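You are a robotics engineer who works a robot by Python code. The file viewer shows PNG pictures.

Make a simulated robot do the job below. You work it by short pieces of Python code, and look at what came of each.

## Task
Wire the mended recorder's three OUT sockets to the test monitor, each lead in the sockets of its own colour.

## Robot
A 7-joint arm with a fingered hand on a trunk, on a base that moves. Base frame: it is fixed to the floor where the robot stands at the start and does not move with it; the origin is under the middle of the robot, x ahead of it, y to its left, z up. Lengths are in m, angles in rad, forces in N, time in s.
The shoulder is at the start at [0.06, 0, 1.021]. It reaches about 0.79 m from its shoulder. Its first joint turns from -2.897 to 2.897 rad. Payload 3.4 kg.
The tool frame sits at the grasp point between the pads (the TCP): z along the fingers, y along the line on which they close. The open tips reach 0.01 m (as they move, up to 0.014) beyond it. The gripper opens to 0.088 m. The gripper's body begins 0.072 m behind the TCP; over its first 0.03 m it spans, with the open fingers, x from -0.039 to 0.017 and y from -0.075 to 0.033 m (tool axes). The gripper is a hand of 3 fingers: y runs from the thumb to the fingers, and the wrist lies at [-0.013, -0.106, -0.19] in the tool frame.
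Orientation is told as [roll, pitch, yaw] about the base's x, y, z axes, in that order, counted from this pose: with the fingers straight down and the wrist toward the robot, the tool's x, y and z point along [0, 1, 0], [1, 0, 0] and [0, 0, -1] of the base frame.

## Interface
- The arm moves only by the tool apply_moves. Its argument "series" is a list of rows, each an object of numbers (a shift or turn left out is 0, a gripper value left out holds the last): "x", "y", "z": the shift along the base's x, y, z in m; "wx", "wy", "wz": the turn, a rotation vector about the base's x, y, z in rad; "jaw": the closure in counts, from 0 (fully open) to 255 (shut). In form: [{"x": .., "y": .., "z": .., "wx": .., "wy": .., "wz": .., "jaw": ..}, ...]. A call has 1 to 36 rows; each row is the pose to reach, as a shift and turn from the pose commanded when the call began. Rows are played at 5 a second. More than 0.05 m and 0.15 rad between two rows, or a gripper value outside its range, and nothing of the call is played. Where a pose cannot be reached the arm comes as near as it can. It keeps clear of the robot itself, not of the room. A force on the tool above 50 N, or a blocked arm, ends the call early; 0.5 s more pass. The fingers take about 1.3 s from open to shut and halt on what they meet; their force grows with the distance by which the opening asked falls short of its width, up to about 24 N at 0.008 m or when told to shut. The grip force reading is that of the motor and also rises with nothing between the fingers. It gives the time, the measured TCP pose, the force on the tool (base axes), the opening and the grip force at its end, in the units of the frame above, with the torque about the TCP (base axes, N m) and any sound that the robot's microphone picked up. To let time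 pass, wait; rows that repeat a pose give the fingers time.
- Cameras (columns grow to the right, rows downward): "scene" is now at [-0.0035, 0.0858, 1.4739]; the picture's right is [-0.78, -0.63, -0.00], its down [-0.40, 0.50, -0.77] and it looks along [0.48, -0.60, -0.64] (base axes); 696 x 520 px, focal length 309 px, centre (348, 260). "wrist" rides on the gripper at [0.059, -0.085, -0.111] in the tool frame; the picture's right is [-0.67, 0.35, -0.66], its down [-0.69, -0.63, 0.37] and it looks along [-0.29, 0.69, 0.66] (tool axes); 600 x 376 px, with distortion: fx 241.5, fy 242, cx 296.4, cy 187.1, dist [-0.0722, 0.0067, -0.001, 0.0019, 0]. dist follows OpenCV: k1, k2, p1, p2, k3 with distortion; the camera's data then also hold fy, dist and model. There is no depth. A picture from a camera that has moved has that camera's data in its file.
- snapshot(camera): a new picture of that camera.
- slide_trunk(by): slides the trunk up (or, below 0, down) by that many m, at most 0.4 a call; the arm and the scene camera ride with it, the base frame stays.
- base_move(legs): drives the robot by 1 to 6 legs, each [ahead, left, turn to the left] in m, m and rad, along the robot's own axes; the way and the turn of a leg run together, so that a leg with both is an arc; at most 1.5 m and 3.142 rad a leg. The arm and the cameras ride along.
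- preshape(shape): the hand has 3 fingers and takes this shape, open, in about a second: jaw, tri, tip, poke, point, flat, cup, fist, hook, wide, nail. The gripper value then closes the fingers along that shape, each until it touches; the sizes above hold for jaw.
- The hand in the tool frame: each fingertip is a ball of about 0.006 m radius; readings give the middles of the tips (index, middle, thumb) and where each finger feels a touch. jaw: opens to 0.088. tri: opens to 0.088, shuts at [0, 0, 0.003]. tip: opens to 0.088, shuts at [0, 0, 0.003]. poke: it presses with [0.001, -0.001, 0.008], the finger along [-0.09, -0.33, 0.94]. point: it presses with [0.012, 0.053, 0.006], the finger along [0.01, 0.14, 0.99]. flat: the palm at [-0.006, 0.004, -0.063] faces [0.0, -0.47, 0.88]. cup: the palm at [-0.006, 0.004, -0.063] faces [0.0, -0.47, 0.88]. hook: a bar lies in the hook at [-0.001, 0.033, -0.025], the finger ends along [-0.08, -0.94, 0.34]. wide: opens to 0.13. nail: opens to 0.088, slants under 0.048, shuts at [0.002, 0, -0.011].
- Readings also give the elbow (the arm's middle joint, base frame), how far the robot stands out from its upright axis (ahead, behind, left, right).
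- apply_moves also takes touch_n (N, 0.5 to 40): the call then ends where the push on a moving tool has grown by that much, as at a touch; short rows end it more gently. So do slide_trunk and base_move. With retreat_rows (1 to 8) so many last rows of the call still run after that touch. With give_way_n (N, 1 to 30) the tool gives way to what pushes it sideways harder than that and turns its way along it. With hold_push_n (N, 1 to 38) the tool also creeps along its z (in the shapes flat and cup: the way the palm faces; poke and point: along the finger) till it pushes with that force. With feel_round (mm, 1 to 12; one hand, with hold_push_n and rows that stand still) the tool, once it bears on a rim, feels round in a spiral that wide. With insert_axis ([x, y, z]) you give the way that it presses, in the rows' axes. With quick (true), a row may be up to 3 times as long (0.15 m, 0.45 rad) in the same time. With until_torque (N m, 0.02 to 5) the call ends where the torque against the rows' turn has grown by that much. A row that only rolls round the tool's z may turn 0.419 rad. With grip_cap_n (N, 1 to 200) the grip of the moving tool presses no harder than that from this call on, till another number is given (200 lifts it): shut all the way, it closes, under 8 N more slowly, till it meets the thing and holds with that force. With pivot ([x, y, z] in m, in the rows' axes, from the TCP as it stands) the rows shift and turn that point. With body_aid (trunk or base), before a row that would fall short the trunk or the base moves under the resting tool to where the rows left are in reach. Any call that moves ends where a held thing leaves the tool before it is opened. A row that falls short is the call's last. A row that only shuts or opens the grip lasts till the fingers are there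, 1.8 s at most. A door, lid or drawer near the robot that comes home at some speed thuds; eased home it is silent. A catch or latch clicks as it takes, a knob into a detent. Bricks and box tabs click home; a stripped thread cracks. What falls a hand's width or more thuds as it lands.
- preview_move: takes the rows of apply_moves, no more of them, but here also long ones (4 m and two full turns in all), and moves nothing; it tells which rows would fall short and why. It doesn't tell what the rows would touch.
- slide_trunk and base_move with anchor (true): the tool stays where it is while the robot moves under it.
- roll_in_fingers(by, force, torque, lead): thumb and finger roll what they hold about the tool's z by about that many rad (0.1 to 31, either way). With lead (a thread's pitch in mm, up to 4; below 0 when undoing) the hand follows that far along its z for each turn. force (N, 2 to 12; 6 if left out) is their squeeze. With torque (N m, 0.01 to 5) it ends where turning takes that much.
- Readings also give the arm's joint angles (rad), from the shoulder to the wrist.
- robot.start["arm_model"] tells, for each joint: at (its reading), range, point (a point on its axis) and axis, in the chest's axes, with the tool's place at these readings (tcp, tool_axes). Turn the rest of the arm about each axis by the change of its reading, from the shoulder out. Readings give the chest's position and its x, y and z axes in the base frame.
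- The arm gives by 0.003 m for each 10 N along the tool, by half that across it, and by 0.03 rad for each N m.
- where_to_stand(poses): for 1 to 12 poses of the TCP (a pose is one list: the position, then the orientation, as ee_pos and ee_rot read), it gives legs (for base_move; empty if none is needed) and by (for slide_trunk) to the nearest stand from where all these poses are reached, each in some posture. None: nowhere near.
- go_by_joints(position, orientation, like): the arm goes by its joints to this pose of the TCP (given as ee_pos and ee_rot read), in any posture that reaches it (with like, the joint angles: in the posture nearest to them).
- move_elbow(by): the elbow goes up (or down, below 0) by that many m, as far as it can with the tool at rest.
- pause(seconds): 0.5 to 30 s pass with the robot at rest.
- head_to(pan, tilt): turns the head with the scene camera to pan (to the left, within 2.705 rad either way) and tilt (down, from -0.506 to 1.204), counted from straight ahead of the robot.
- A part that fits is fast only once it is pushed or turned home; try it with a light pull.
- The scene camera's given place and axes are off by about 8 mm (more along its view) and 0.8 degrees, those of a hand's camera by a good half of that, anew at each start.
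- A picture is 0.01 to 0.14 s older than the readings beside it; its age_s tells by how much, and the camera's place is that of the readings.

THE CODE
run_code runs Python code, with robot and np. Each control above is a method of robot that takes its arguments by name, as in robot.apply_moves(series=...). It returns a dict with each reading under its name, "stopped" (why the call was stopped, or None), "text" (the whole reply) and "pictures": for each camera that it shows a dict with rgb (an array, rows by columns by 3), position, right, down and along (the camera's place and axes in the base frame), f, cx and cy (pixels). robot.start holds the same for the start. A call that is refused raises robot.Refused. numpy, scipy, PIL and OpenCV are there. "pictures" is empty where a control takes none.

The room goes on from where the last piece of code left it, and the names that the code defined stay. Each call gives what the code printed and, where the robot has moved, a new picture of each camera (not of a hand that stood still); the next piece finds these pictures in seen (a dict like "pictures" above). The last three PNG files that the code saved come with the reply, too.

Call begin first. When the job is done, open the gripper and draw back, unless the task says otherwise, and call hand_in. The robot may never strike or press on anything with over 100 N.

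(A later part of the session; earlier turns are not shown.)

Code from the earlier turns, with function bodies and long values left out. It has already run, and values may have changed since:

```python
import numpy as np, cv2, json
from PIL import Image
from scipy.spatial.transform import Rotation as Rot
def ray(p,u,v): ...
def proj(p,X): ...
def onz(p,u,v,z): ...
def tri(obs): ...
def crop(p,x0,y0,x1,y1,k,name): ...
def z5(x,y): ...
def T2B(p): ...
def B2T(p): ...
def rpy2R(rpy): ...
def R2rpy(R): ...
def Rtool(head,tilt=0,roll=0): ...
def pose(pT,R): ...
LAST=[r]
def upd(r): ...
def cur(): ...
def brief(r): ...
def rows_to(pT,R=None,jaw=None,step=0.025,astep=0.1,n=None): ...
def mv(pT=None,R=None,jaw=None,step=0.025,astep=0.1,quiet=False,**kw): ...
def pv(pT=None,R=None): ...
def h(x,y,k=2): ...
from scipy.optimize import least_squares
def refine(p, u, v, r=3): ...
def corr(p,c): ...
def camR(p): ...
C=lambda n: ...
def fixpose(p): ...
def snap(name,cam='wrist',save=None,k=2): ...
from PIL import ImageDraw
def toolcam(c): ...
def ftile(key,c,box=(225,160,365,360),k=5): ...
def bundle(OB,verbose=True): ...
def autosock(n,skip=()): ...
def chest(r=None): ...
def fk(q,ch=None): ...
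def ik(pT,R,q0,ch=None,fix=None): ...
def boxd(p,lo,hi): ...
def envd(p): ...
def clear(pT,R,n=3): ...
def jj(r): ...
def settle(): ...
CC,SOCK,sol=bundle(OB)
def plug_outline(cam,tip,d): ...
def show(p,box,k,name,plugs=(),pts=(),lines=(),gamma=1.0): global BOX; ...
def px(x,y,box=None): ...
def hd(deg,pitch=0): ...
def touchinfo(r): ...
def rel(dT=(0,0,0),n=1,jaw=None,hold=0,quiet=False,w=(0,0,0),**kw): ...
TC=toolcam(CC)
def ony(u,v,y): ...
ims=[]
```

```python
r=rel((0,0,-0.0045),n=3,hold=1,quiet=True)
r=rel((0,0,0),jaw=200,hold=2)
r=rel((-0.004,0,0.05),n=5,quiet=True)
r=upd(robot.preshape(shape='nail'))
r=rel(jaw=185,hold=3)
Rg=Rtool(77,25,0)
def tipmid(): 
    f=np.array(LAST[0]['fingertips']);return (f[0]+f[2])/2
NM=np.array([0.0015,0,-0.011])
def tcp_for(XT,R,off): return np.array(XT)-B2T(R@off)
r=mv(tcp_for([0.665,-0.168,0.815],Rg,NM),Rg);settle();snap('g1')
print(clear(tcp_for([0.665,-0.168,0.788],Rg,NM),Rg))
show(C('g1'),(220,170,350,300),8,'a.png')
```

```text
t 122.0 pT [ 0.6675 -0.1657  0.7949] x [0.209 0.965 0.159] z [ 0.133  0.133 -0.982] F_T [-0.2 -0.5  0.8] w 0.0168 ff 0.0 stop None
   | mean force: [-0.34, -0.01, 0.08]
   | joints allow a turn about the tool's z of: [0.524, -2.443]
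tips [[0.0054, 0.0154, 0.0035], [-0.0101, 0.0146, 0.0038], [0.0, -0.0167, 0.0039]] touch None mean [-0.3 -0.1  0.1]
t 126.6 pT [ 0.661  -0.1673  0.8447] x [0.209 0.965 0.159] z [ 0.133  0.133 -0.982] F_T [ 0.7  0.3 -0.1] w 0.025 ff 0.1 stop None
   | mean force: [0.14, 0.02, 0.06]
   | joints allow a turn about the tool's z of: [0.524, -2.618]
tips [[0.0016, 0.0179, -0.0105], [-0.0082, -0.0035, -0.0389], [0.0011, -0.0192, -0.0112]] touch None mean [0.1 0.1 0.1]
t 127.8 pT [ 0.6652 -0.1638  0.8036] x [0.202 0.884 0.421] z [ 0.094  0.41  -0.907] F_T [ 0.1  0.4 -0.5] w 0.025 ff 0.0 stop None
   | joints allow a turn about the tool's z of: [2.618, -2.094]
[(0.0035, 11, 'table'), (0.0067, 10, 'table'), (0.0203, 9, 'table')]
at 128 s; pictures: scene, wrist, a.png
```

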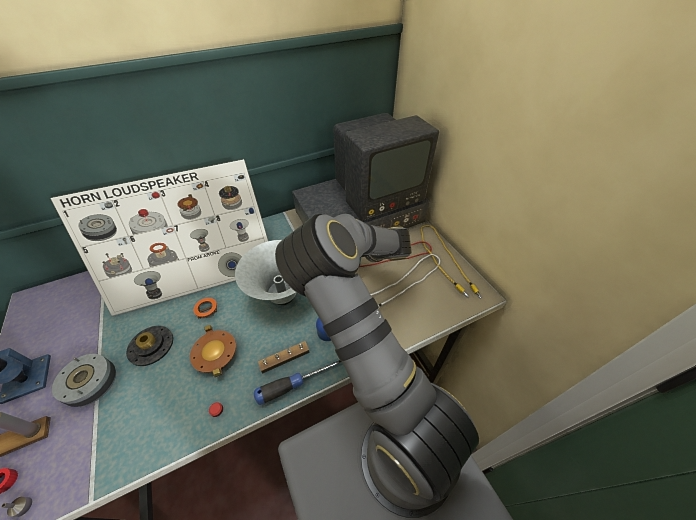

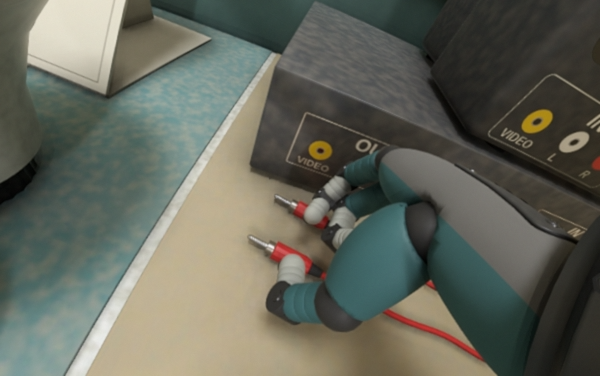

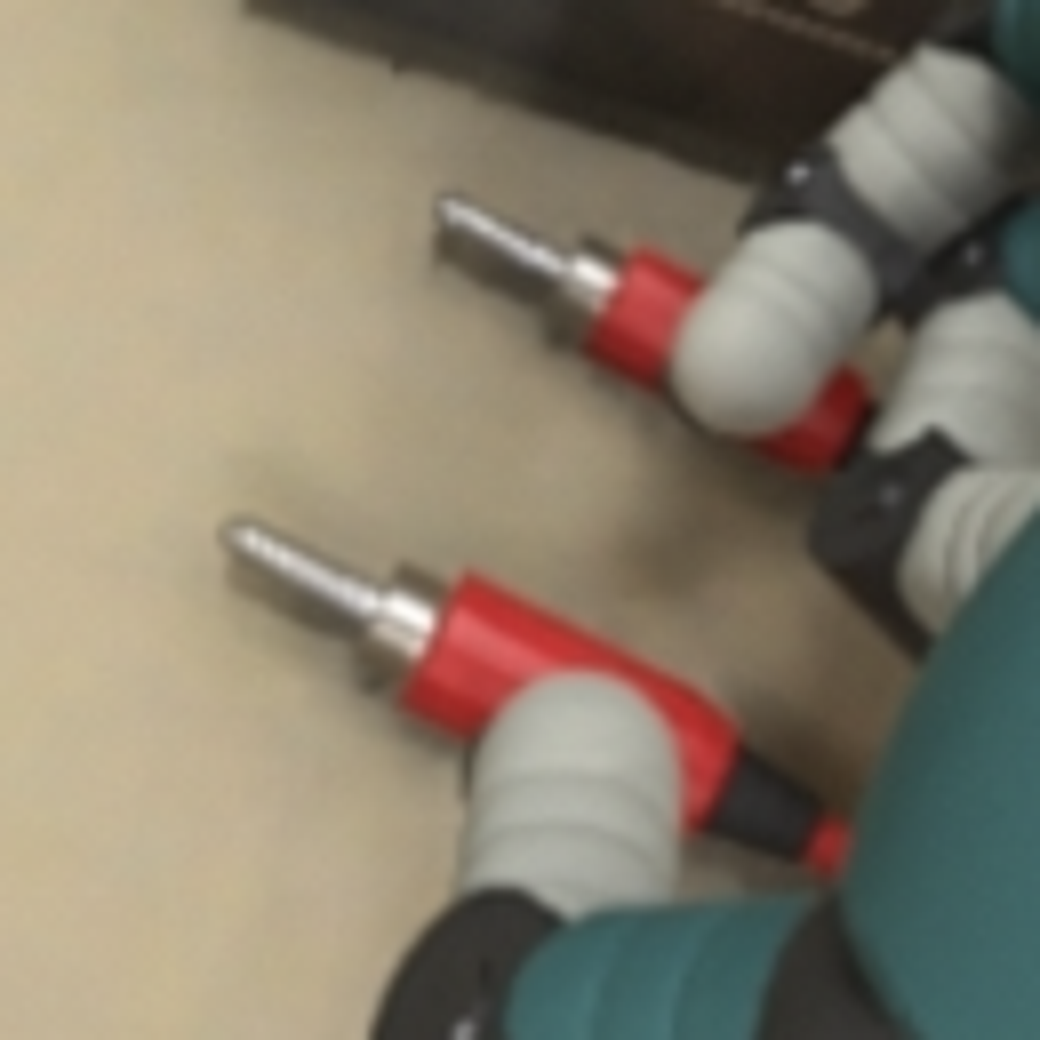

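```python
ZP=0.788
def locate(p,tipuv,bootuv):
    a=onz(p,*tipuv,ZP);b=onz(p,*bootuv,ZP);d=B2T(a-b)
    hdg=np.degrees(np.arctan2(d[1],d[0]));print('tip',B2T(a),'len',np.linalg.norm(d).round(4),'heading',hdg.round(1))
    return B2T(a),hdg
tipT,hdg=locate(C('g1'),px(220,531),px(812,838))
Rg=Rtool(hdg,25,0)
g=tipT-B2T(hd(hdg))*0.031
r=mv(tcp_for([g[0],g[1],0.80],Rg,NM),Rg,step=0.008)
r=rel((0,0,-0.018),n=12,touch_n=2.0)
settle();snap('g2');show(C('g2'),(220,170,350,300),8,'a.png')
```

```text
tip [ 0.6703 -0.1379  0.788 ] len 0.0529 heading 77.9
t 129.0 pT [ 0.6661 -0.165   0.7902] x [0.188 0.888 0.42 ] z [ 0.089  0.41  -0.908] F_T [ 0.2  0.5 -0.1] w 0.025 ff 0.1 stop None
   | joints allow a turn about the tool's z of: [2.618, -1.92]
t 131.1 pT [ 0.6647 -0.1646  0.7818] x [0.188 0.888 0.42 ] z [ 0.089  0.41  -0.908] F_T [-0.8  0.3  1. ] w 0.0243 ff 0.1 stop stopped in row 8: the force on the tool changed by as much as was asked; the commanded pose now lies on the row's line, as far along as the tool got
   | touch: [[-0.0023, 0.0353, -0.0127], -, -]
   | joints allow a turn about the tool's z of: [2.618, -1.92]
   | stopped in row 8: the force on the tool changed by as much as was asked; the commanded pose now lies on the row's line, as far along as the tool got
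tips [[0.0014, 0.0183, -0.0101], [-0.0082, -0.0035, -0.0389], [0.0011, -0.0192, -0.0112]] touch [[-0.0023, 0.0353, -0.0127], None, None] mean None
at 132 s; pictures: scene, wrist, a.png
```

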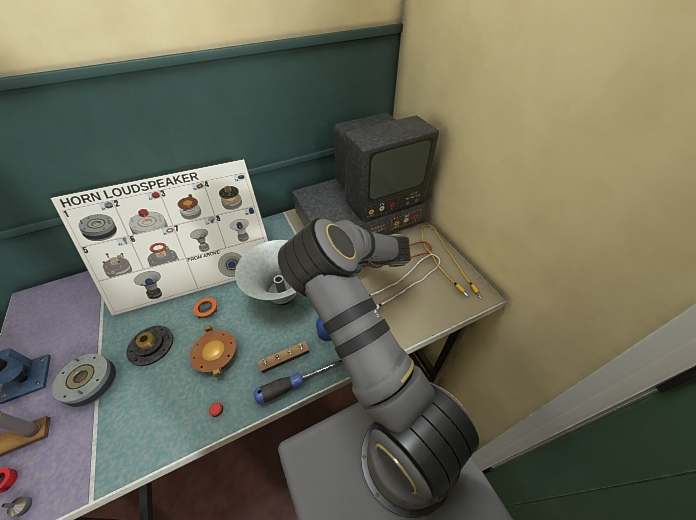

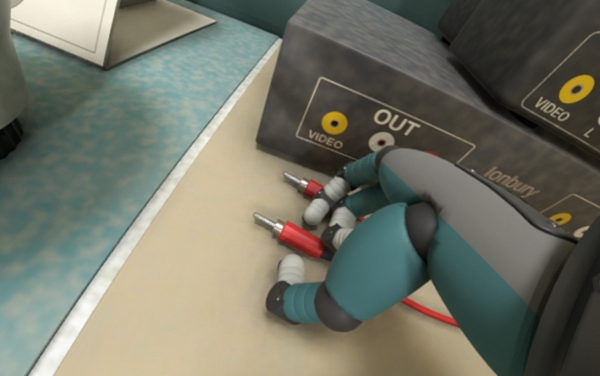

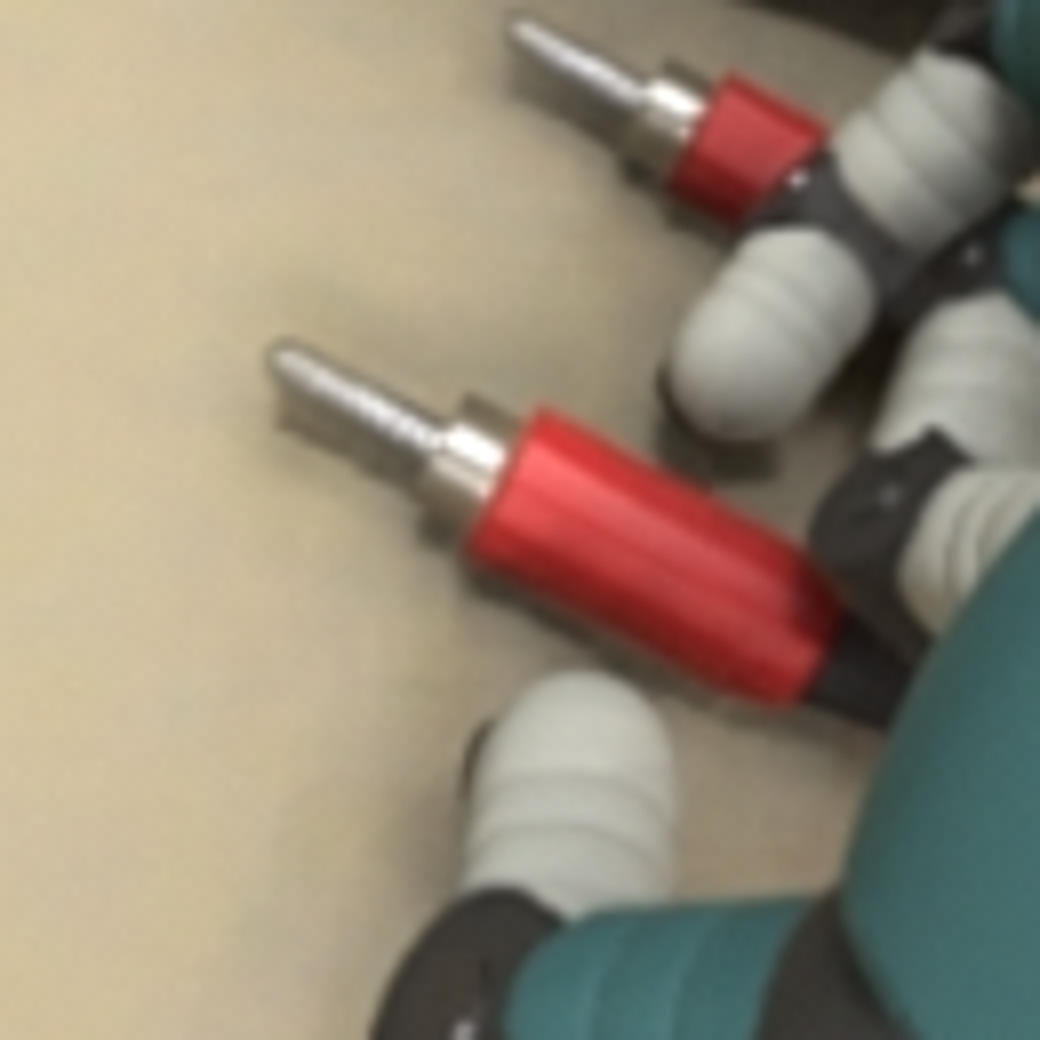

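```python
r=rel((0,0,0.002),quiet=True)
r=rel((-0.0015,0,0),jaw=208,hold=2)
r=rel((0,0,-0.012),n=10,touch_n=2.0)
settle();snap('g2');show(C('g2'),(220,170,350,300),8,'a.png')
```

```text
t 133.5 pT [ 0.665  -0.1645  0.7834] x [0.188 0.888 0.42 ] z [ 0.089  0.41  -0.908] F_T [-0.3  0.5  0.4] w 0.0143 ff 0.2 stop None
   | mean force: [-0.1, -0.09, -0.02]
   | joints allow a turn about the tool's z of: [2.618, -1.92]
tips [[0.0031, 0.0114, -0.011], [-0.0065, -0.0032, -0.0403], [0.0016, -0.0123, -0.0131]] touch None mean [-0.1 -0.1 -0. ]
t 135.4 pT [ 0.6641 -0.1656  0.7785] x [0.189 0.888 0.42 ] z [ 0.09   0.41  -0.908] F_T [ 0.  -0.1  0.3] w 0.0168 ff 0.1 stop stopped in row 7: the force on the tool changed by as much as was asked; the commanded pose now lies on the row's line, as far along as the tool got
   | touch: [-, [-0.0079, 0.004, -0.0204], -]
   | joints allow a turn about the tool's z of: [2.618, -1.92]
   | stopped in row 7: the force on the tool changed by as much as was asked; the commanded pose now lies on the row's line, as far along as the tool got
tips [[0.0014, 0.014, -0.0106], [-0.0065, -0.0032, -0.0403], [0.0019, -0.0148, -0.0126]] touch [None, [-0.0079, 0.004, -0.0204], None] mean None
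at 136 s; pictures: scene, wrist, a.png
```

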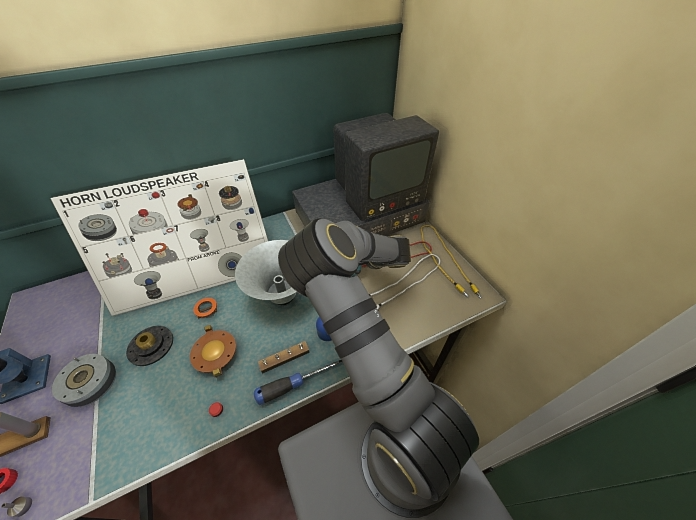

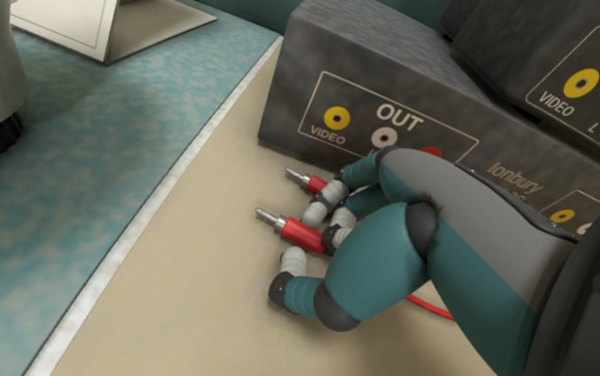

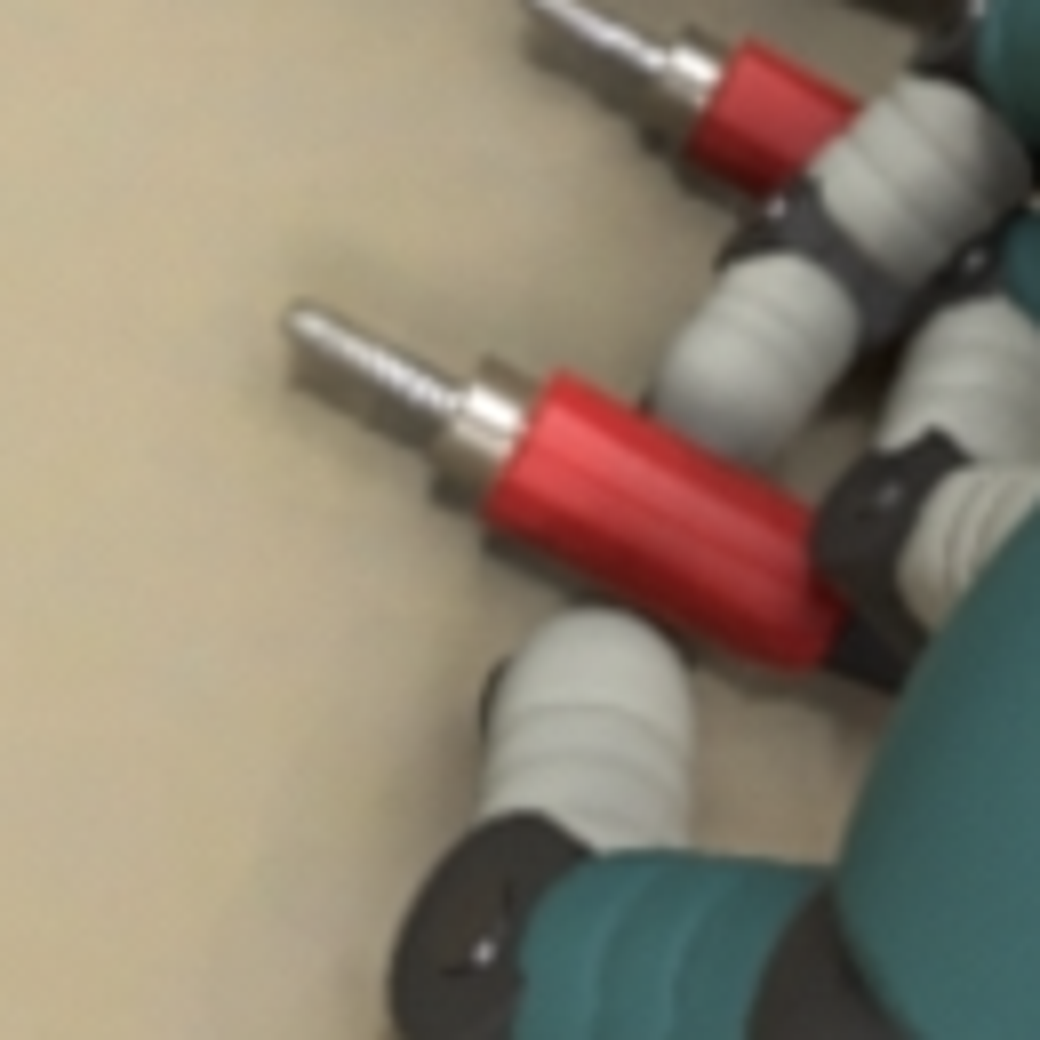

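```python
r=rel((0,0,-0.001),hold=1)
r=rel(jaw=255,hold=3,grip_cap_n=12)
settle();snap('t');ims=[np.array(show(C('t'),(240,190,350,290),4,None))]
r=rel((0,0,0.008),n=4,hold=2)
settle();snap('t');ims.append(np.array(show(C('t'),(240,190,350,290),4,None)))
r=upd(robot.pause(seconds=3));brief(r);touchinfo(r)
snap('t');ims.append(np.array(show(C('t'),(240,190,350,290),4,None)))
Image.fromarray(np.hstack(ims)).save('a.png')
```

```text
t 136.5 pT [ 0.6641 -0.1656  0.7785] x [0.189 0.887 0.421] z [ 0.089  0.411 -0.907] F_T [-0.2 -0.8  0.6] w 0.0172 ff 0.0 stop None
   | touch: [-, [-0.0083, 0.0072, -0.0205], -]
   | joints allow a turn about the tool's z of: [2.618, -1.92]
tips [[0.0014, 0.014, -0.0106], [-0.0079, -0.0027, -0.0398], [0.0019, -0.0148, -0.0126]] touch [None, [-0.0083, 0.0072, -0.0205], None] mean None
t 138.1 pT [ 0.664  -0.1655  0.7785] x [0.189 0.887 0.421] z [ 0.089  0.411 -0.907] F_T [-0.1 -0.6  1.3] w 0.0063 ff 5.4 stop None
   | mean force: [0.08, -0.01, 0.69]
   | touch: [[0.0022, 0.0048, -0.0097], -, [0.0018, -0.0073, -0.0108]]
   | joints allow a turn about the tool's z of: [2.618, -1.92]
tips [[0.003, 0.0078, -0.0098], [-0.0071, -0.0027, -0.0451], [0.0014, -0.0108, -0.0125]] touch [[0.0022, 0.0048, -0.0097], None, [0.0018, -0.0073, -0.0108]] mean [0.1 0.  0.7]
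t 139.9 pT [ 0.6646 -0.1643  0.7851] x [0.189 0.887 0.421] z [ 0.089  0.411 -0.907] F_T [-0.6  0.3 -0.2] w 0.0069 ff 5.3 stop None
   | mean force: [-0.06, 0.26, -0.06]
   | touch: [[0.0024, 0.0051, -0.0094], -, [0.0017, -0.0071, -0.0108]]
   | joints allow a turn about the tool's z of: [2.618, -2.094]
tips [[0.003, 0.0078, -0.0098], [-0.0068, -0.0017, -0.0474], [0.0014, -0.0108, -0.0125]] touch [[0.0024, 0.0051, -0.0094], None, [0.0017, -0.0071, -0.0108]] mean [-0.1  0.2 -0.1]
t 143.4 pT [ 0.6646 -0.1643  0.7849] x [0.189 0.887 0.421] z [ 0.089  0.411 -0.907] F_T [-0.7 -0.1 -0.3] w 0.0069 ff 4.7 stop None
   | mean force: [-0.03, -0.11, -0.24]
   | touch: [[0.0024, 0.0053, -0.0098], -, [0.0021, -0.0075, -0.0108]]
tips [[0.003, 0.0078, -0.0098], [-0.0068, -0.0017, -0.0474], [0.0014, -0.0108, -0.0125]] touch [[0.0024, 0.0053, -0.0098], None, [0.0021, -0.0075, -0.0108]] mean [ 0.  -0.1 -0.2]
at 143 s; pictures: scene, wrist, a.png
```

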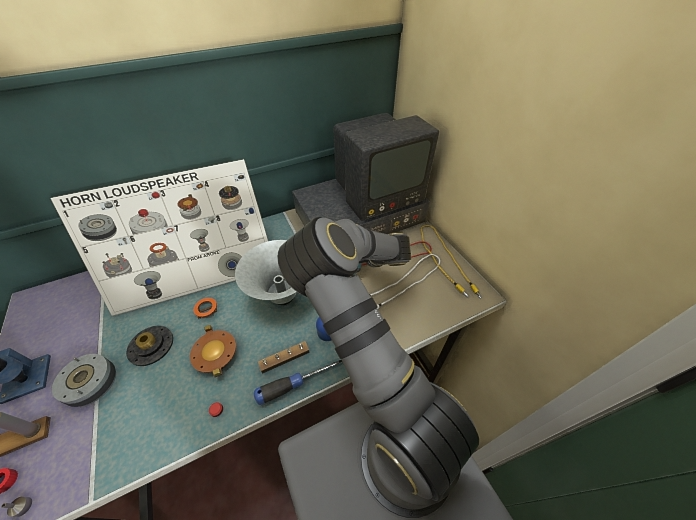

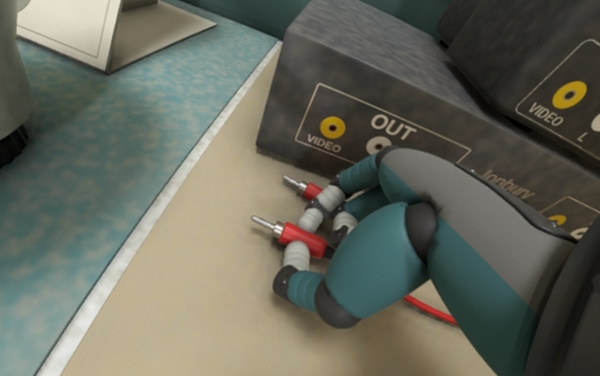

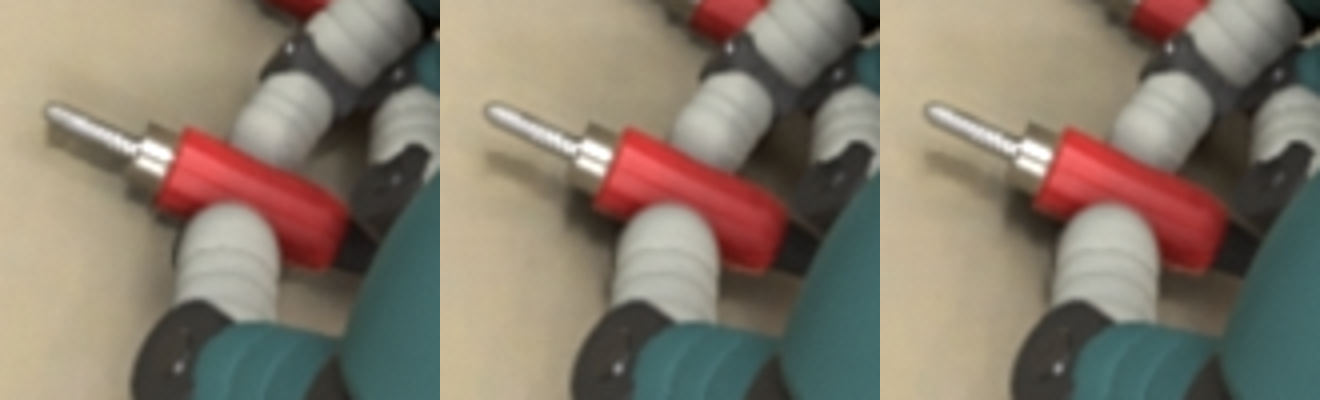

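```python
r=rel(jaw=245,hold=3,grip_cap_n=200)
snap('t');ims=[np.array(show(C('t'),(240,190,350,290),4,None))]
r=rel(jaw=255,hold=5,grip_cap_n=200)
snap('t');ims.append(np.array(show(C('t'),(240,190,350,290),4,None)))
r=upd(robot.pause(seconds=2));brief(r);touchinfo(r)
snap('t');ims.append(np.array(show(C('t'),(240,190,350,290),4,None)))
Image.fromarray(np.hstack(ims)).save('a.png')
```

```text
t 144.4 pT [ 0.6646 -0.1643  0.7849] x [0.189 0.887 0.421] z [ 0.089  0.411 -0.907] F_T [ 0.3 -0.1  0.3] w 0.0069 ff 4.2 stop None
   | mean force: [-0.05, -0.18, -0.3]
   | touch: [[0.0026, 0.0039, -0.0103], -, [0.0031, -0.0066, -0.0108]]
   | joints allow a turn about the tool's z of: [2.618, -2.094]
tips [[0.003, 0.0078, -0.0098], [-0.0068, -0.0017, -0.0474], [0.0029, -0.0121, -0.012]] touch [[0.0026, 0.0039, -0.0103], None, [0.0031, -0.0066, -0.0108]] mean [ 0.  -0.2 -0.3]
t 145.8 pT [ 0.6646 -0.1643  0.7849] x [0.189 0.887 0.421] z [ 0.089  0.411 -0.907] F_T [-0.3 -0.6 -0.4] w 0.0051 ff 11.2 stop None
   | mean force: [-0.12, -0.58, -0.18]
   | touch: [[0.0044, 0.0052, -0.0097], -, [0.0042, -0.0058, -0.0102]]
   | joints allow a turn about the tool's z of: [2.618, -2.094]
tips [[0.0054, 0.0081, -0.0096], [-0.0072, -0.0016, -0.0489], [0.0019, -0.0114, -0.0117]] touch [[0.0044, 0.0052, -0.0097], None, [0.0042, -0.0058, -0.0102]] mean [ 0.1 -0.6 -0.2]
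t 147.8 pT [ 0.6646 -0.1643  0.7849] x [0.189 0.887 0.421] z [ 0.089  0.411 -0.907] F_T [0.1 0.9 0.3] w 0.0055 ff 11.1 stop None
   | mean force: [-0.04, -0.07, -0.28]
   | touch: [[0.0036, 0.005, -0.01], -, [0.0038, -0.0063, -0.0105]]
tips [[0.0054, 0.0081, -0.0096], [-0.0072, -0.0016, -0.0489], [0.0025, -0.0112, -0.0126]] touch [[0.0036, 0.005, -0.01], None, [0.0038, -0.0063, -0.0105]] mean [-0.  -0.1 -0.3]
at 148 s; pictures: scene, wrist, a.png
```

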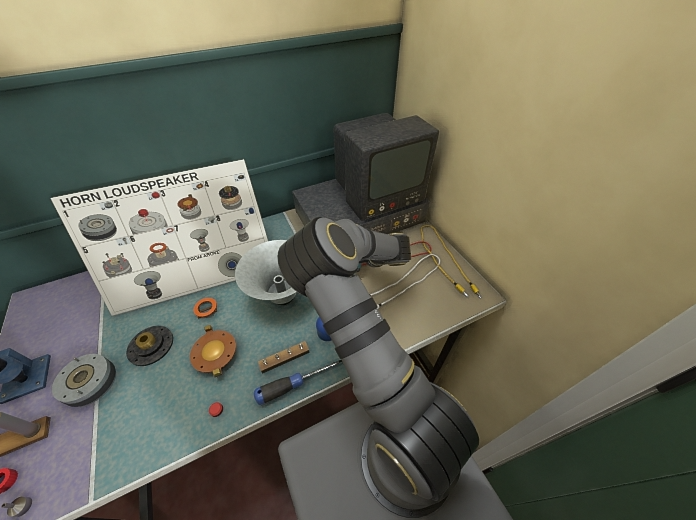

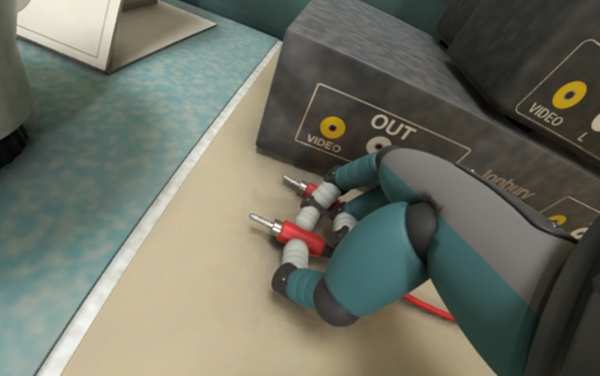

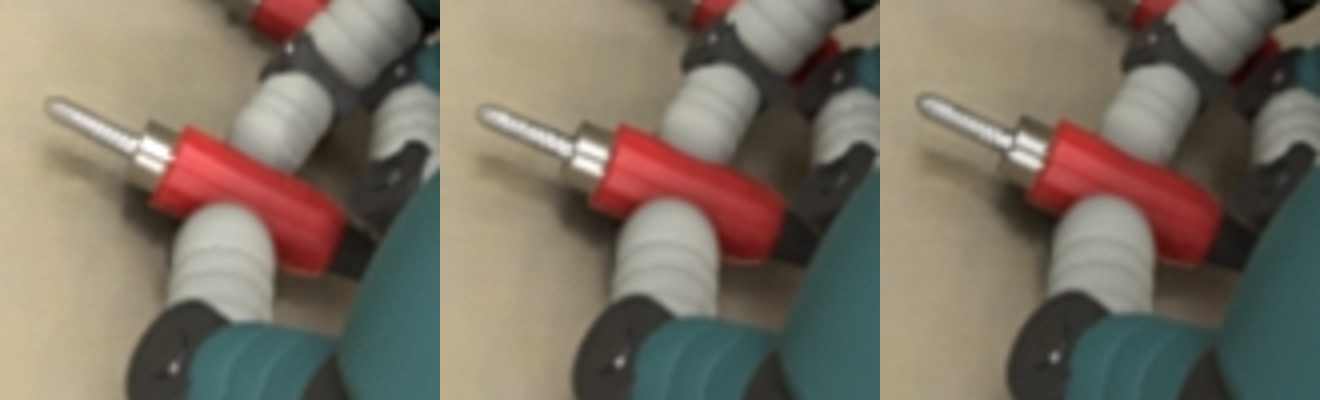

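```python
def watch(n=4,dt=0.7,box=(240,195,340,270),k=4):
    ims=[]
    for i in range(n):
        r=upd(robot.pause(seconds=dt));print(r['width'],r['finger_force'],r['fingertips'][0],r['fingertips'][2])
        snap('t');im=show(C('t'),box,k,None);d=ImageDraw.Draw(im)
        for x in range(0,im.size[0],40): d.line([x,0,x,8],fill='blue')
        d.line([0,80,im.size[0],80],fill='blue')
        ims.append(np.array(im))
    return np.hstack(ims)
a=watch()
r=rel(jaw=255,hold=2,grip_cap_n=7)
b=watch()
Image.fromarray(np.vstack([a,b])).save('a.png')
```

```text
0.0055 11.2 [0.0054, 0.0081, -0.0096] [0.0025, -0.0112, -0.0126]
0.0055 10.8 [0.0054, 0.0081, -0.0096] [0.0025, -0.0112, -0.0126]
0.0055 10.6 [0.0054, 0.0081, -0.0096] [0.004, -0.011, -0.0122]
0.0058 10.4 [0.0054, 0.0081, -0.0096] [0.0049, -0.0106, -0.0119]
t 151.9 pT [ 0.6646 -0.1642  0.7849] x [0.189 0.887 0.421] z [ 0.089  0.411 -0.907] F_T [ 0.  -1.2  0.5] w 0.0058 ff 3.5 stop None
   | mean force: [0.07, -0.11, 0.07]
   | touch: [[0.0034, 0.0038, -0.0102], -, [0.0028, -0.0063, -0.0111]]
   | joints allow a turn about the tool's z of: [2.618, -2.094]
tips [[0.0034, 0.0082, -0.0104], [-0.007, -0.0027, -0.0471], [0.0025, -0.0115, -0.012]] touch [[0.0034, 0.0038, -0.0102], None, [0.0028, -0.0063, -0.0111]] mean [ 0.1 -0.1  0.1]
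0.0053 3.1 [0.0034, 0.0082, -0.0104] [0.0028, -0.012, -0.0108]
0.0053 2.6 [0.0034, 0.0082, -0.0104] [0.0028, -0.012, -0.0108]
0.0053 3.1 [0.0034, 0.0082, -0.0104] [0.0028, -0.012, -0.0108]
0.0059 3.2 [0.0034, 0.0082, -0.0104] [0.002, -0.0121, -0.0106]
at 155 s; pictures: scene, wrist, a.png
```

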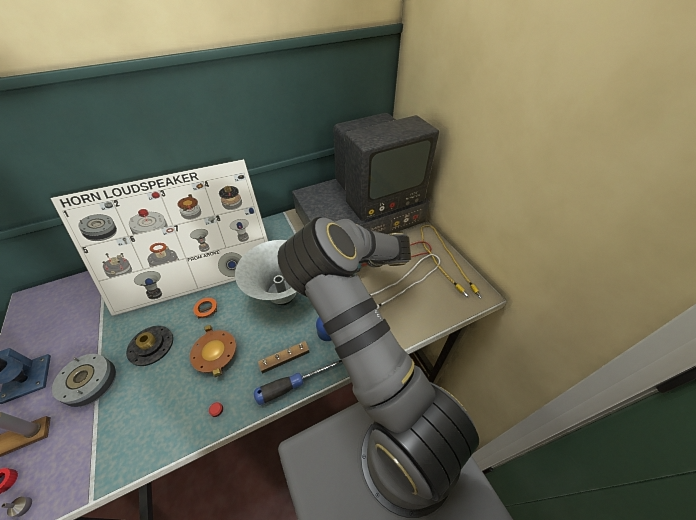

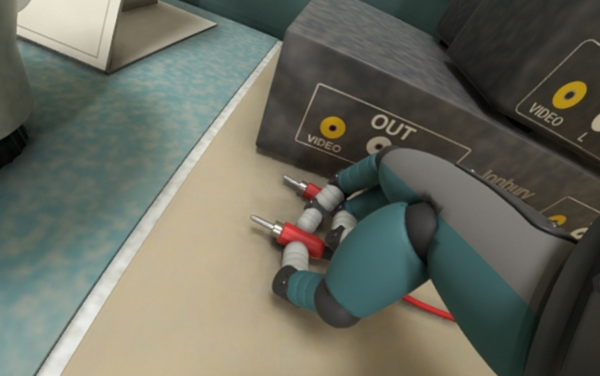

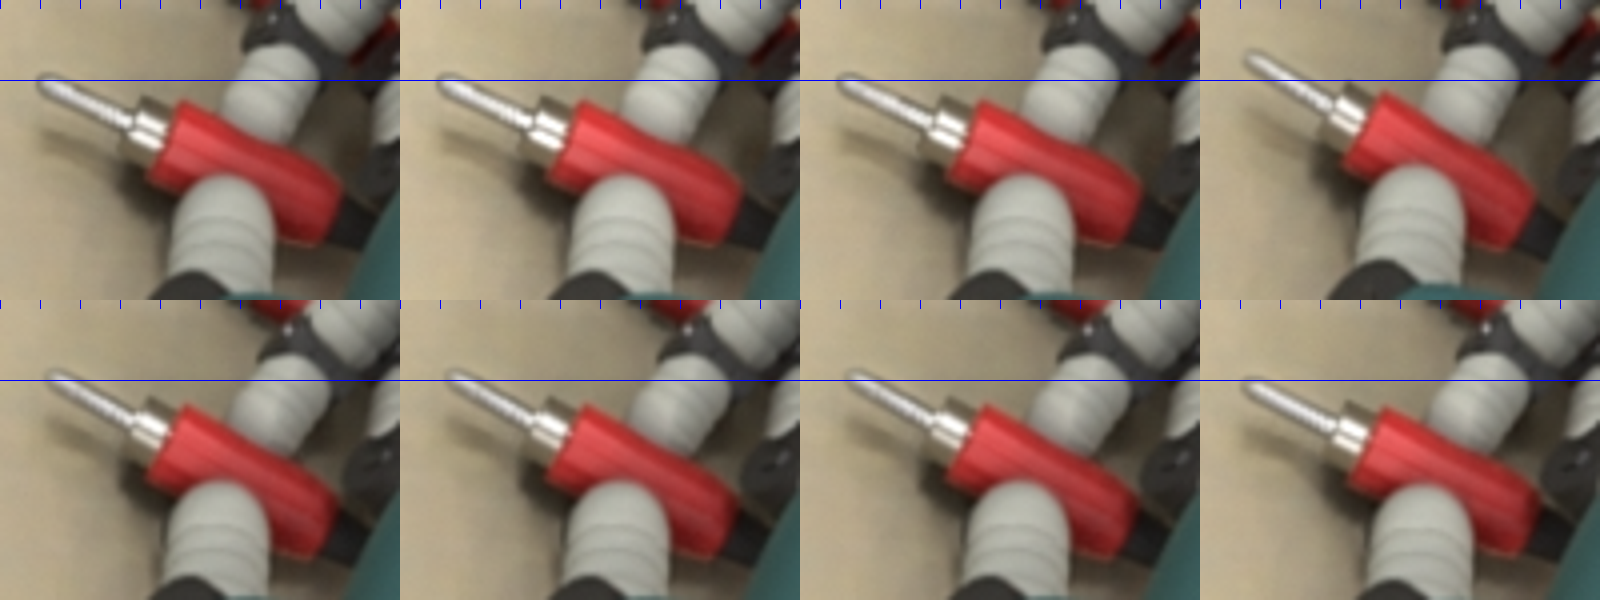

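```python
NM=np.array([0.003,-0.002,-0.0105])
def armclear(r=None):
    r=r or LAST[0];pts=fk(r['joint angles'])[2];out=[]
    for f in np.linspace(0,1,8):
        P=B2T(pts[3]+(pts[5]-pts[3])*f)
        out+= [(round(float(d-0.055),3),k) for k,d in envd(P).items()]
    p,R=cur()
    return min(out),clear(B2T(p),R,1)
r=rel(jaw=255,hold=1,grip_cap_n=16,quiet=True)
r=mv(tcp_for([0.65,-0.19,0.85],Rtool(70,25,0),NM),Rtool(70,25,0),step=0.012,astep=0.06);jj(r)
snap('t');ims=[np.array(show(C('t'),(230,180,350,290),4,None))]
r=mv(tcp_for([0.645,-0.27,0.89],Rtool(35,25,-10),NM),Rtool(35,25,-10),step=0.012,astep=0.06);jj(r);print(armclear())
snap('t');ims.append(np.array(show(C('t'),(230,180,350,290),4,None)))
r=mv(tcp_for([0.665,-0.345,0.90],Rtool(0,25,-20),NM),Rtool(0,25,-20),step=0.012,astep=0.06);jj(r);print(armclear())
settle();snap('i1');ims.append(np.array(show(C('i1'),(230,180,350,290),4,None)))
Image.fromarray(np.hstack(ims)).save('a.png')
```

```text
t 157.2 pT [ 0.6515 -0.1896  0.8386] x [0.306 0.852 0.424] z [ 0.143  0.399 -0.906] F_T [-0.1  0.6  0.4] w 0.0065 ff 6.5 stop None
   | touch: [[0.0033, 0.0037, -0.0121], -, [0.0033, -0.0065, -0.0126]]
   | joints allow a turn about the tool's z of: [2.618, -2.269]
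[-0.335, 0.826, -1.021, 1.981, 1.885, 0.976, -1.3] [ 0.401 -0.014  1.182]
t 159.8 pT [ 0.6483 -0.2715  0.8806] x [0.701 0.576 0.421] z [ 0.44   0.117 -0.891] F_T [-0.3 -0.2  0. ] w 0.0065 ff 7.3 stop None
   | touch: [[0.0025, 0.0044, -0.0106], -, [0.0023, -0.0067, -0.012]]
   | joints allow a turn about the tool's z of: [0.349, -2.618]
[-0.531, 0.763, -1.18, 2.129, 2.281, 0.545, -1.222] [0.38  0.018 1.199]
((0.172, 'horn'), [(0.068, 10, 'mon')])
t 162.5 pT [ 0.6678 -0.3508  0.89  ] x [0.909 0.145 0.391] z [ 0.417 -0.312 -0.854] F_T [-0.  -0.4  0.2] w 0.0057 ff 7.0 stop None
   | touch: [[0.0026, 0.0052, -0.0099], -, [0.0028, -0.0062, -0.0107]]
   | joints allow a turn about the tool's z of: [4.887, -3.491]
[-0.51, 0.986, -1.117, 1.838, 2.403, -0.119, -0.836] [0.412 0.029 1.15 ]
((0.106, 'mon'), [(0.0412, 0, 'mon')])
at 163 s; pictures: scene, wrist, a.png
```

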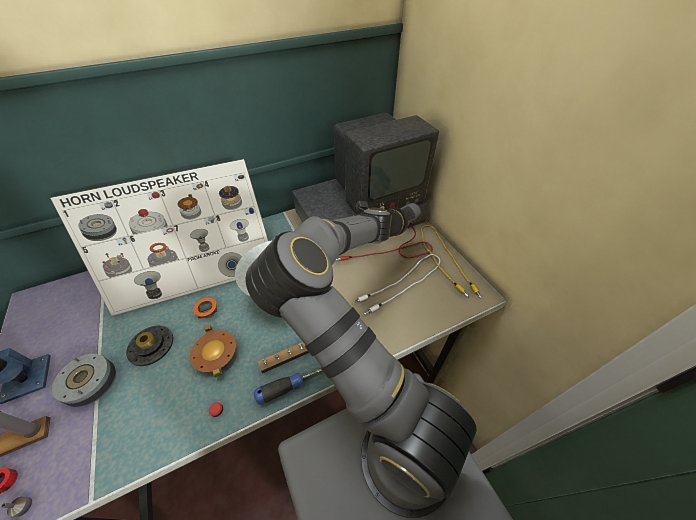

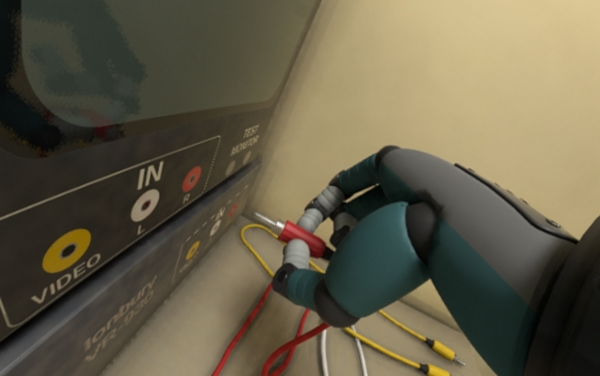

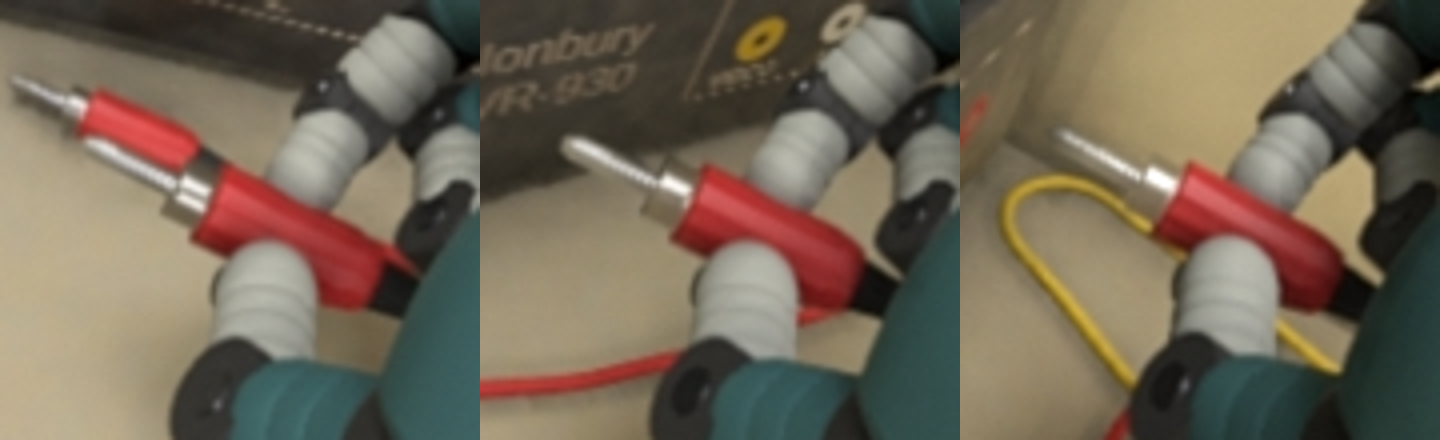

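```python
r=upd(robot.move_elbow(by=0.05));brief(r);jj(r);print(armclear())
settle();snap('i1')
p=C('i1')
show(p,(30,150,350,290),5,'a.png',pts=[T2B(SOCK[k]) for k in ('mY','mW','mR','iY','iW')],gamma=0.8)
show(p,(240,195,340,275),12,'b.png',gamma=0.8)
```

```text
t 164.2 pT [ 0.6662 -0.3523  0.8901] x [0.909 0.146 0.39 ] z [ 0.417 -0.314 -0.853] F_T [ 0.6  0.1 -0.1] w 0.0062 ff 7.1 stop None
   | touch: [[0.0026, 0.0034, -0.0117], -, [0.0026, -0.0061, -0.0124]]
[-0.281, 0.744, -0.782, 1.84, 1.667, -0.354, -0.33] [ 0.393 -0.022  1.195]
((0.106, 'mon'), [(0.0422, 0, 'mon')])
at 165 s; pictures: scene, wrist, a.png, b.png
```

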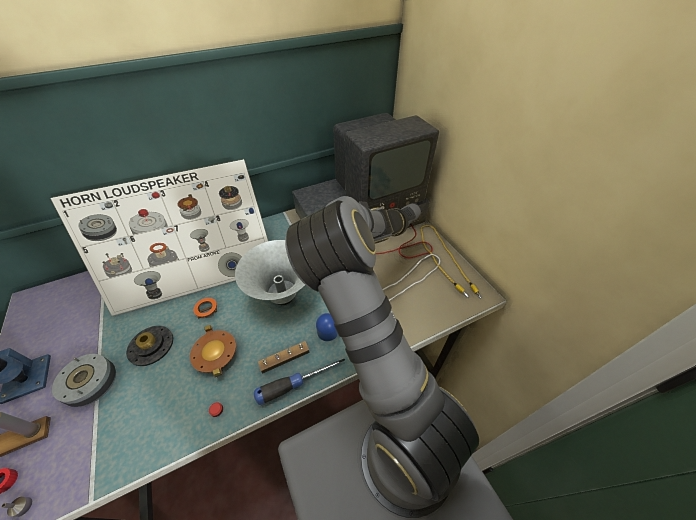

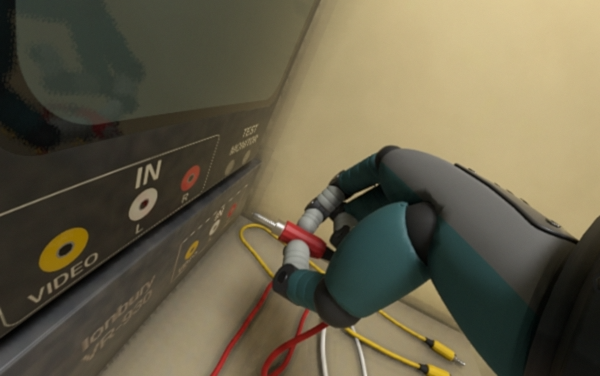

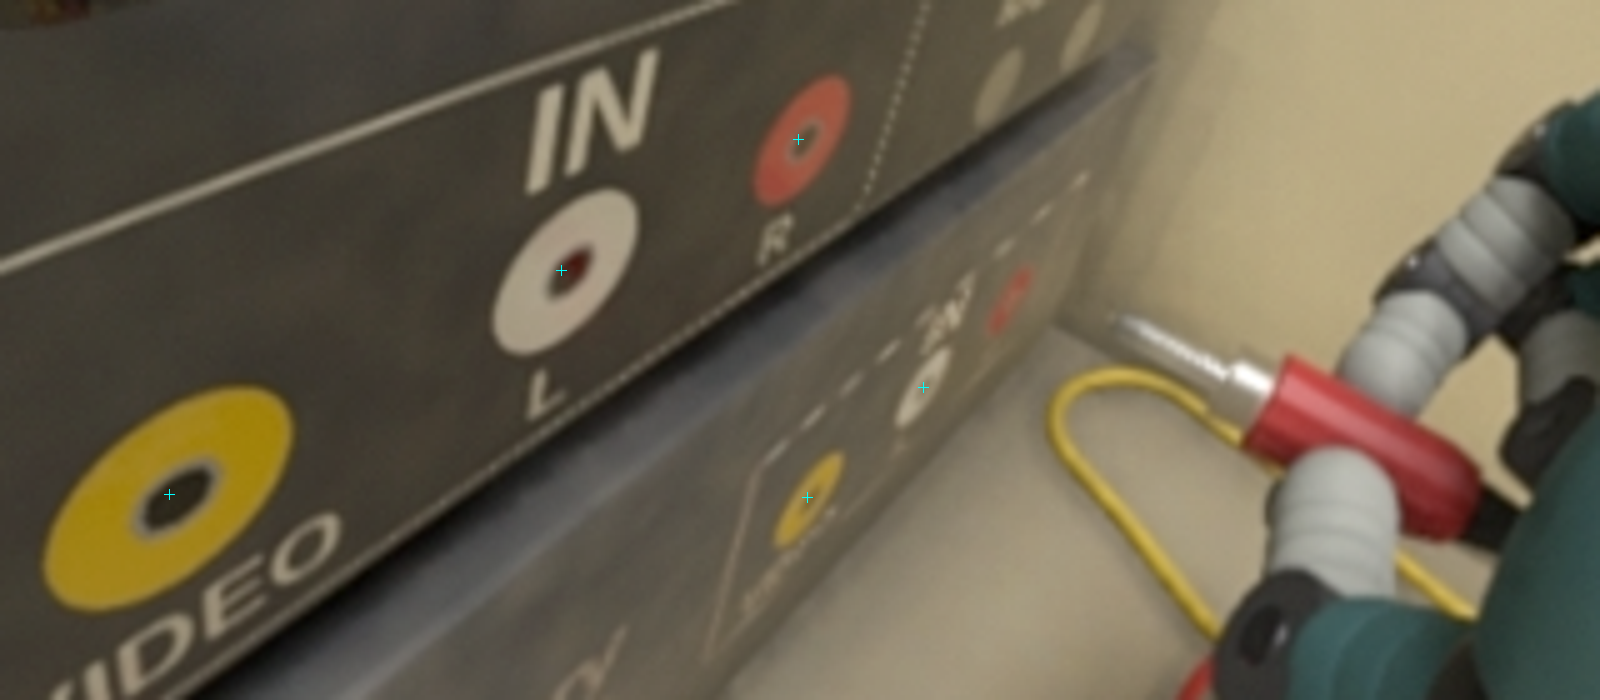

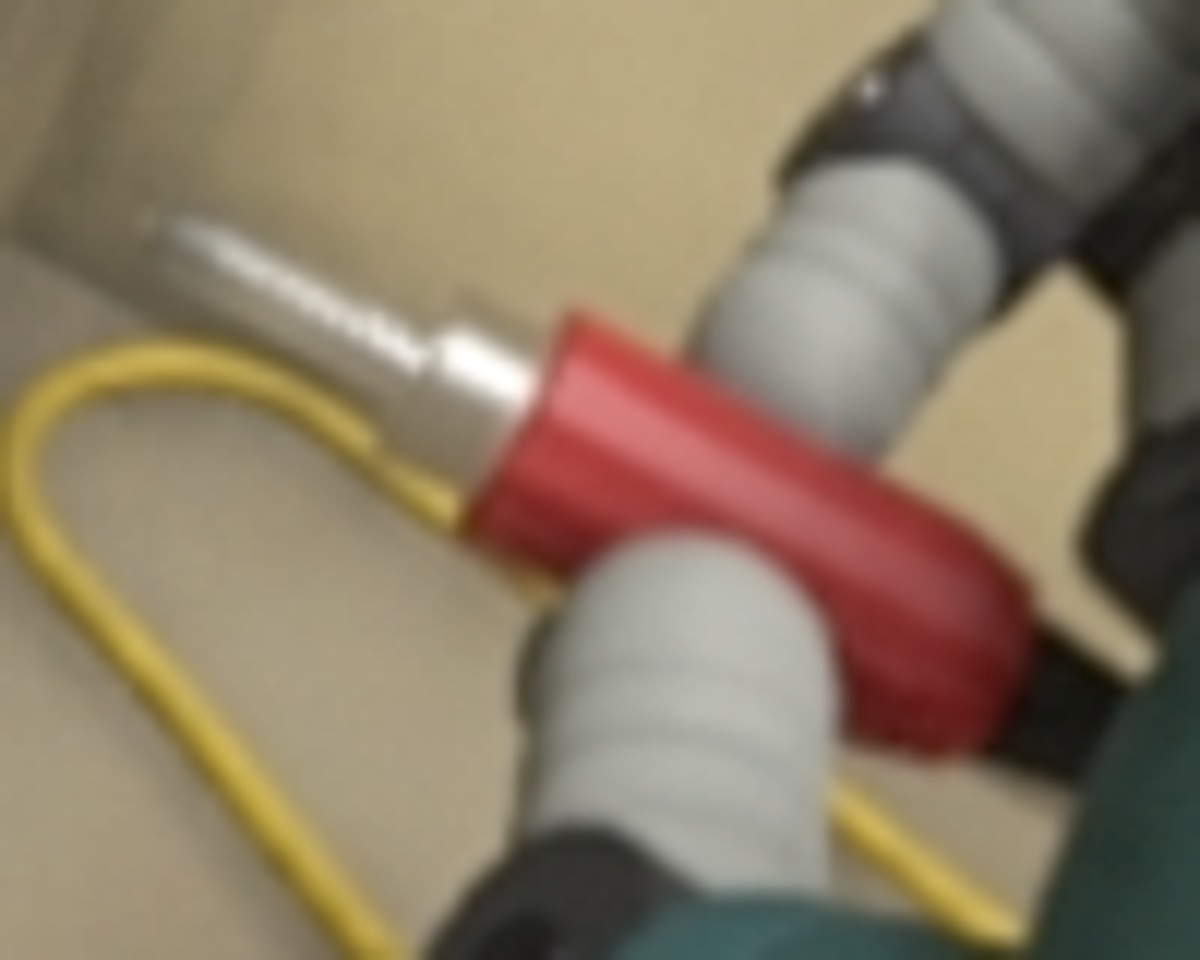

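```python
from scipy.ndimage import map_coordinates,gaussian_filter
def edge_search(img,P,N,rng=2.5,mode=None):
    ts=np.arange(-rng,rng+0.01,0.1)
    def samp(off):
        Q=P[:,None,:]+N[:,None,:]*(ts[None,:,None]+off)
        return np.stack([map_coordinates(img[...,c],[Q[...,1],Q[...,0]],order=3,mode='nearest',prefilter=False) for c in range(img.shape[2])],-1)
    g=samp(-0.5)-samp(0.5)     # inside minus outside
    G=np.linalg.norm(g,axis=-1) if mode is None else g@np.array(mode)
    G=G*np.exp(-0.5*(ts/(rng*1.2))**2)
    i=G.argmax(1);st=G.max(1);ok=(i>0)&(i<len(ts)-1)
    return P+N*ts[i][:,None],st*ok
RINGR=0.0085
MODE={'Y':[0.7,0.7,0],'W':[0.58,0.58,0.58],'R':[0.9,-0.3,-0.3]}
PHD=-0.7
def ringpts(k,rad,n=40):
    a=np.linspace(0,2*np.pi,n,endpoint=False)
    return T2B(SOCK[k])+rad*(np.outer(np.cos(a),hd(PHD+90))+np.outer(np.sin(a),[0,0,1]))
def moved(p,x):
    q=dict(p);Rr=Rot.from_rotvec(x[3:6]).as_matrix();q['position']=p['position']+x[:3]
    for k in('right','down','along'): q[k]=Rr@p[k]
    q['tp']=q['position']+Rr@(p['tp']-p['position']);q['tR']=Rr@p['tR']
    return q
def fitpanel(p,keys,x0=None,freeR=False,verbose=True,skip=None,rsd=0.004):
    img=p['rgb'].astype(float);x=np.r_[np.zeros(6),0.0] if x0 is None else np.r_[x0,0.0]
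    for it,rng in enumerate([5,3,2,1.5]):
        q=moved(p,x);D=[]
        for k in keys:
            U=proj(q,ringpts(k,RINGR+x[6]));T=np.roll(U,-1,0)-np.roll(U,1,0);N=np.stack([T[:,1],-T[:,0]],1);N/=np.linalg.norm(N,axis=1)[:,None]
            N*=np.sign(np.sum(N*(U-U.mean(0)),1))[:,None]
            E,st=edge_search(img,U,N,rng,MODE[k[1]])
            ok=(st>8)&(E[:,0]>2)&(E[:,0]<597)&(E[:,1]>2)&(E[:,1]<373)
            if skip is not None: ok&=~skip(E)
            D.append((k,E,N,ok))
        def res(x):
            q=moved(p,x)
            return np.concatenate([(np.sum((proj(q,ringpts(k,RINGR+x[6]))-E)*N,1)/0.5)[ok] for k,E,N,ok in D]+[x[:3]/0.003,x[3:6]/rsd,[x[6]/(0.001 if freeR else 0.00003)]])
        so=least_squares(res,x,x_scale=0.001,loss='soft_l1');x=so.x
    sd=np.sqrt(np.diag(np.linalg.inv(so.jac.T@so.jac)))
    if verbose: print('panel dT mm',(B2T(x[:3])*1000).round(2),'rot',B2T(x[3:6]).round(4),'dR',round(x[6]*1000,2),'sd',(sd[:3]*1000).round(2),'rms',np.sqrt(np.mean((so.fun[:-7]*0.5)**2)).round(2),'n',len(so.fun)-7)
    return moved(p,x)
for n,keys in [('i1',['mY','mW','mR']),('w4',['mY','mW','mR','oW','oR']),('w5',['mY','mW','mR','oY','oW','oR']),('w6',['mY','mW','mR','oR']),('w10',['mY','mW','mR']),('w9',['mY','mW','mR','oY','oW','oR'])]:
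    q=fitpanel(C(n),keys,freeR=True)
```

```text
panel dT mm [ 0.66  0.17 -0.65] rot [-0.0019 -0.0023 -0.0014] dR -0.44 sd [0.4  0.18 0.45] rms 0.09 n 120
panel dT mm [-0.36  0.53  0.05] rot [ 0.0006  0.0008 -0.0025] dR -0.32 sd [0.46 0.46 0.47] rms 0.09 n 200
panel dT mm [1.08 0.44 0.79] rot [-0.0009  0.0049 -0.0032] dR -0.31 sd [0.41 0.37 0.35] rms 0.1 n 240
panel dT mm [1.25 1.03 0.38] rot [-0.0039  0.0043 -0.0012] dR -0.35 sd [0.38 0.29 0.21] rms 0.1 n 160
panel dT mm [-0.   -0.35 -0.78] rot [-0.0006 -0.0033 -0.0015] dR -0.45 sd [0.46 0.2  0.51] rms 0.1 n 120
panel dT mm [ 0.35  0.52 -0.83] rot [-0.0016  0.004  -0.0018] dR -0.32 sd [0.51 0.45 0.44] rms 0.1 n 240
at 165 s; pictures: none, as the robot has not moved
```

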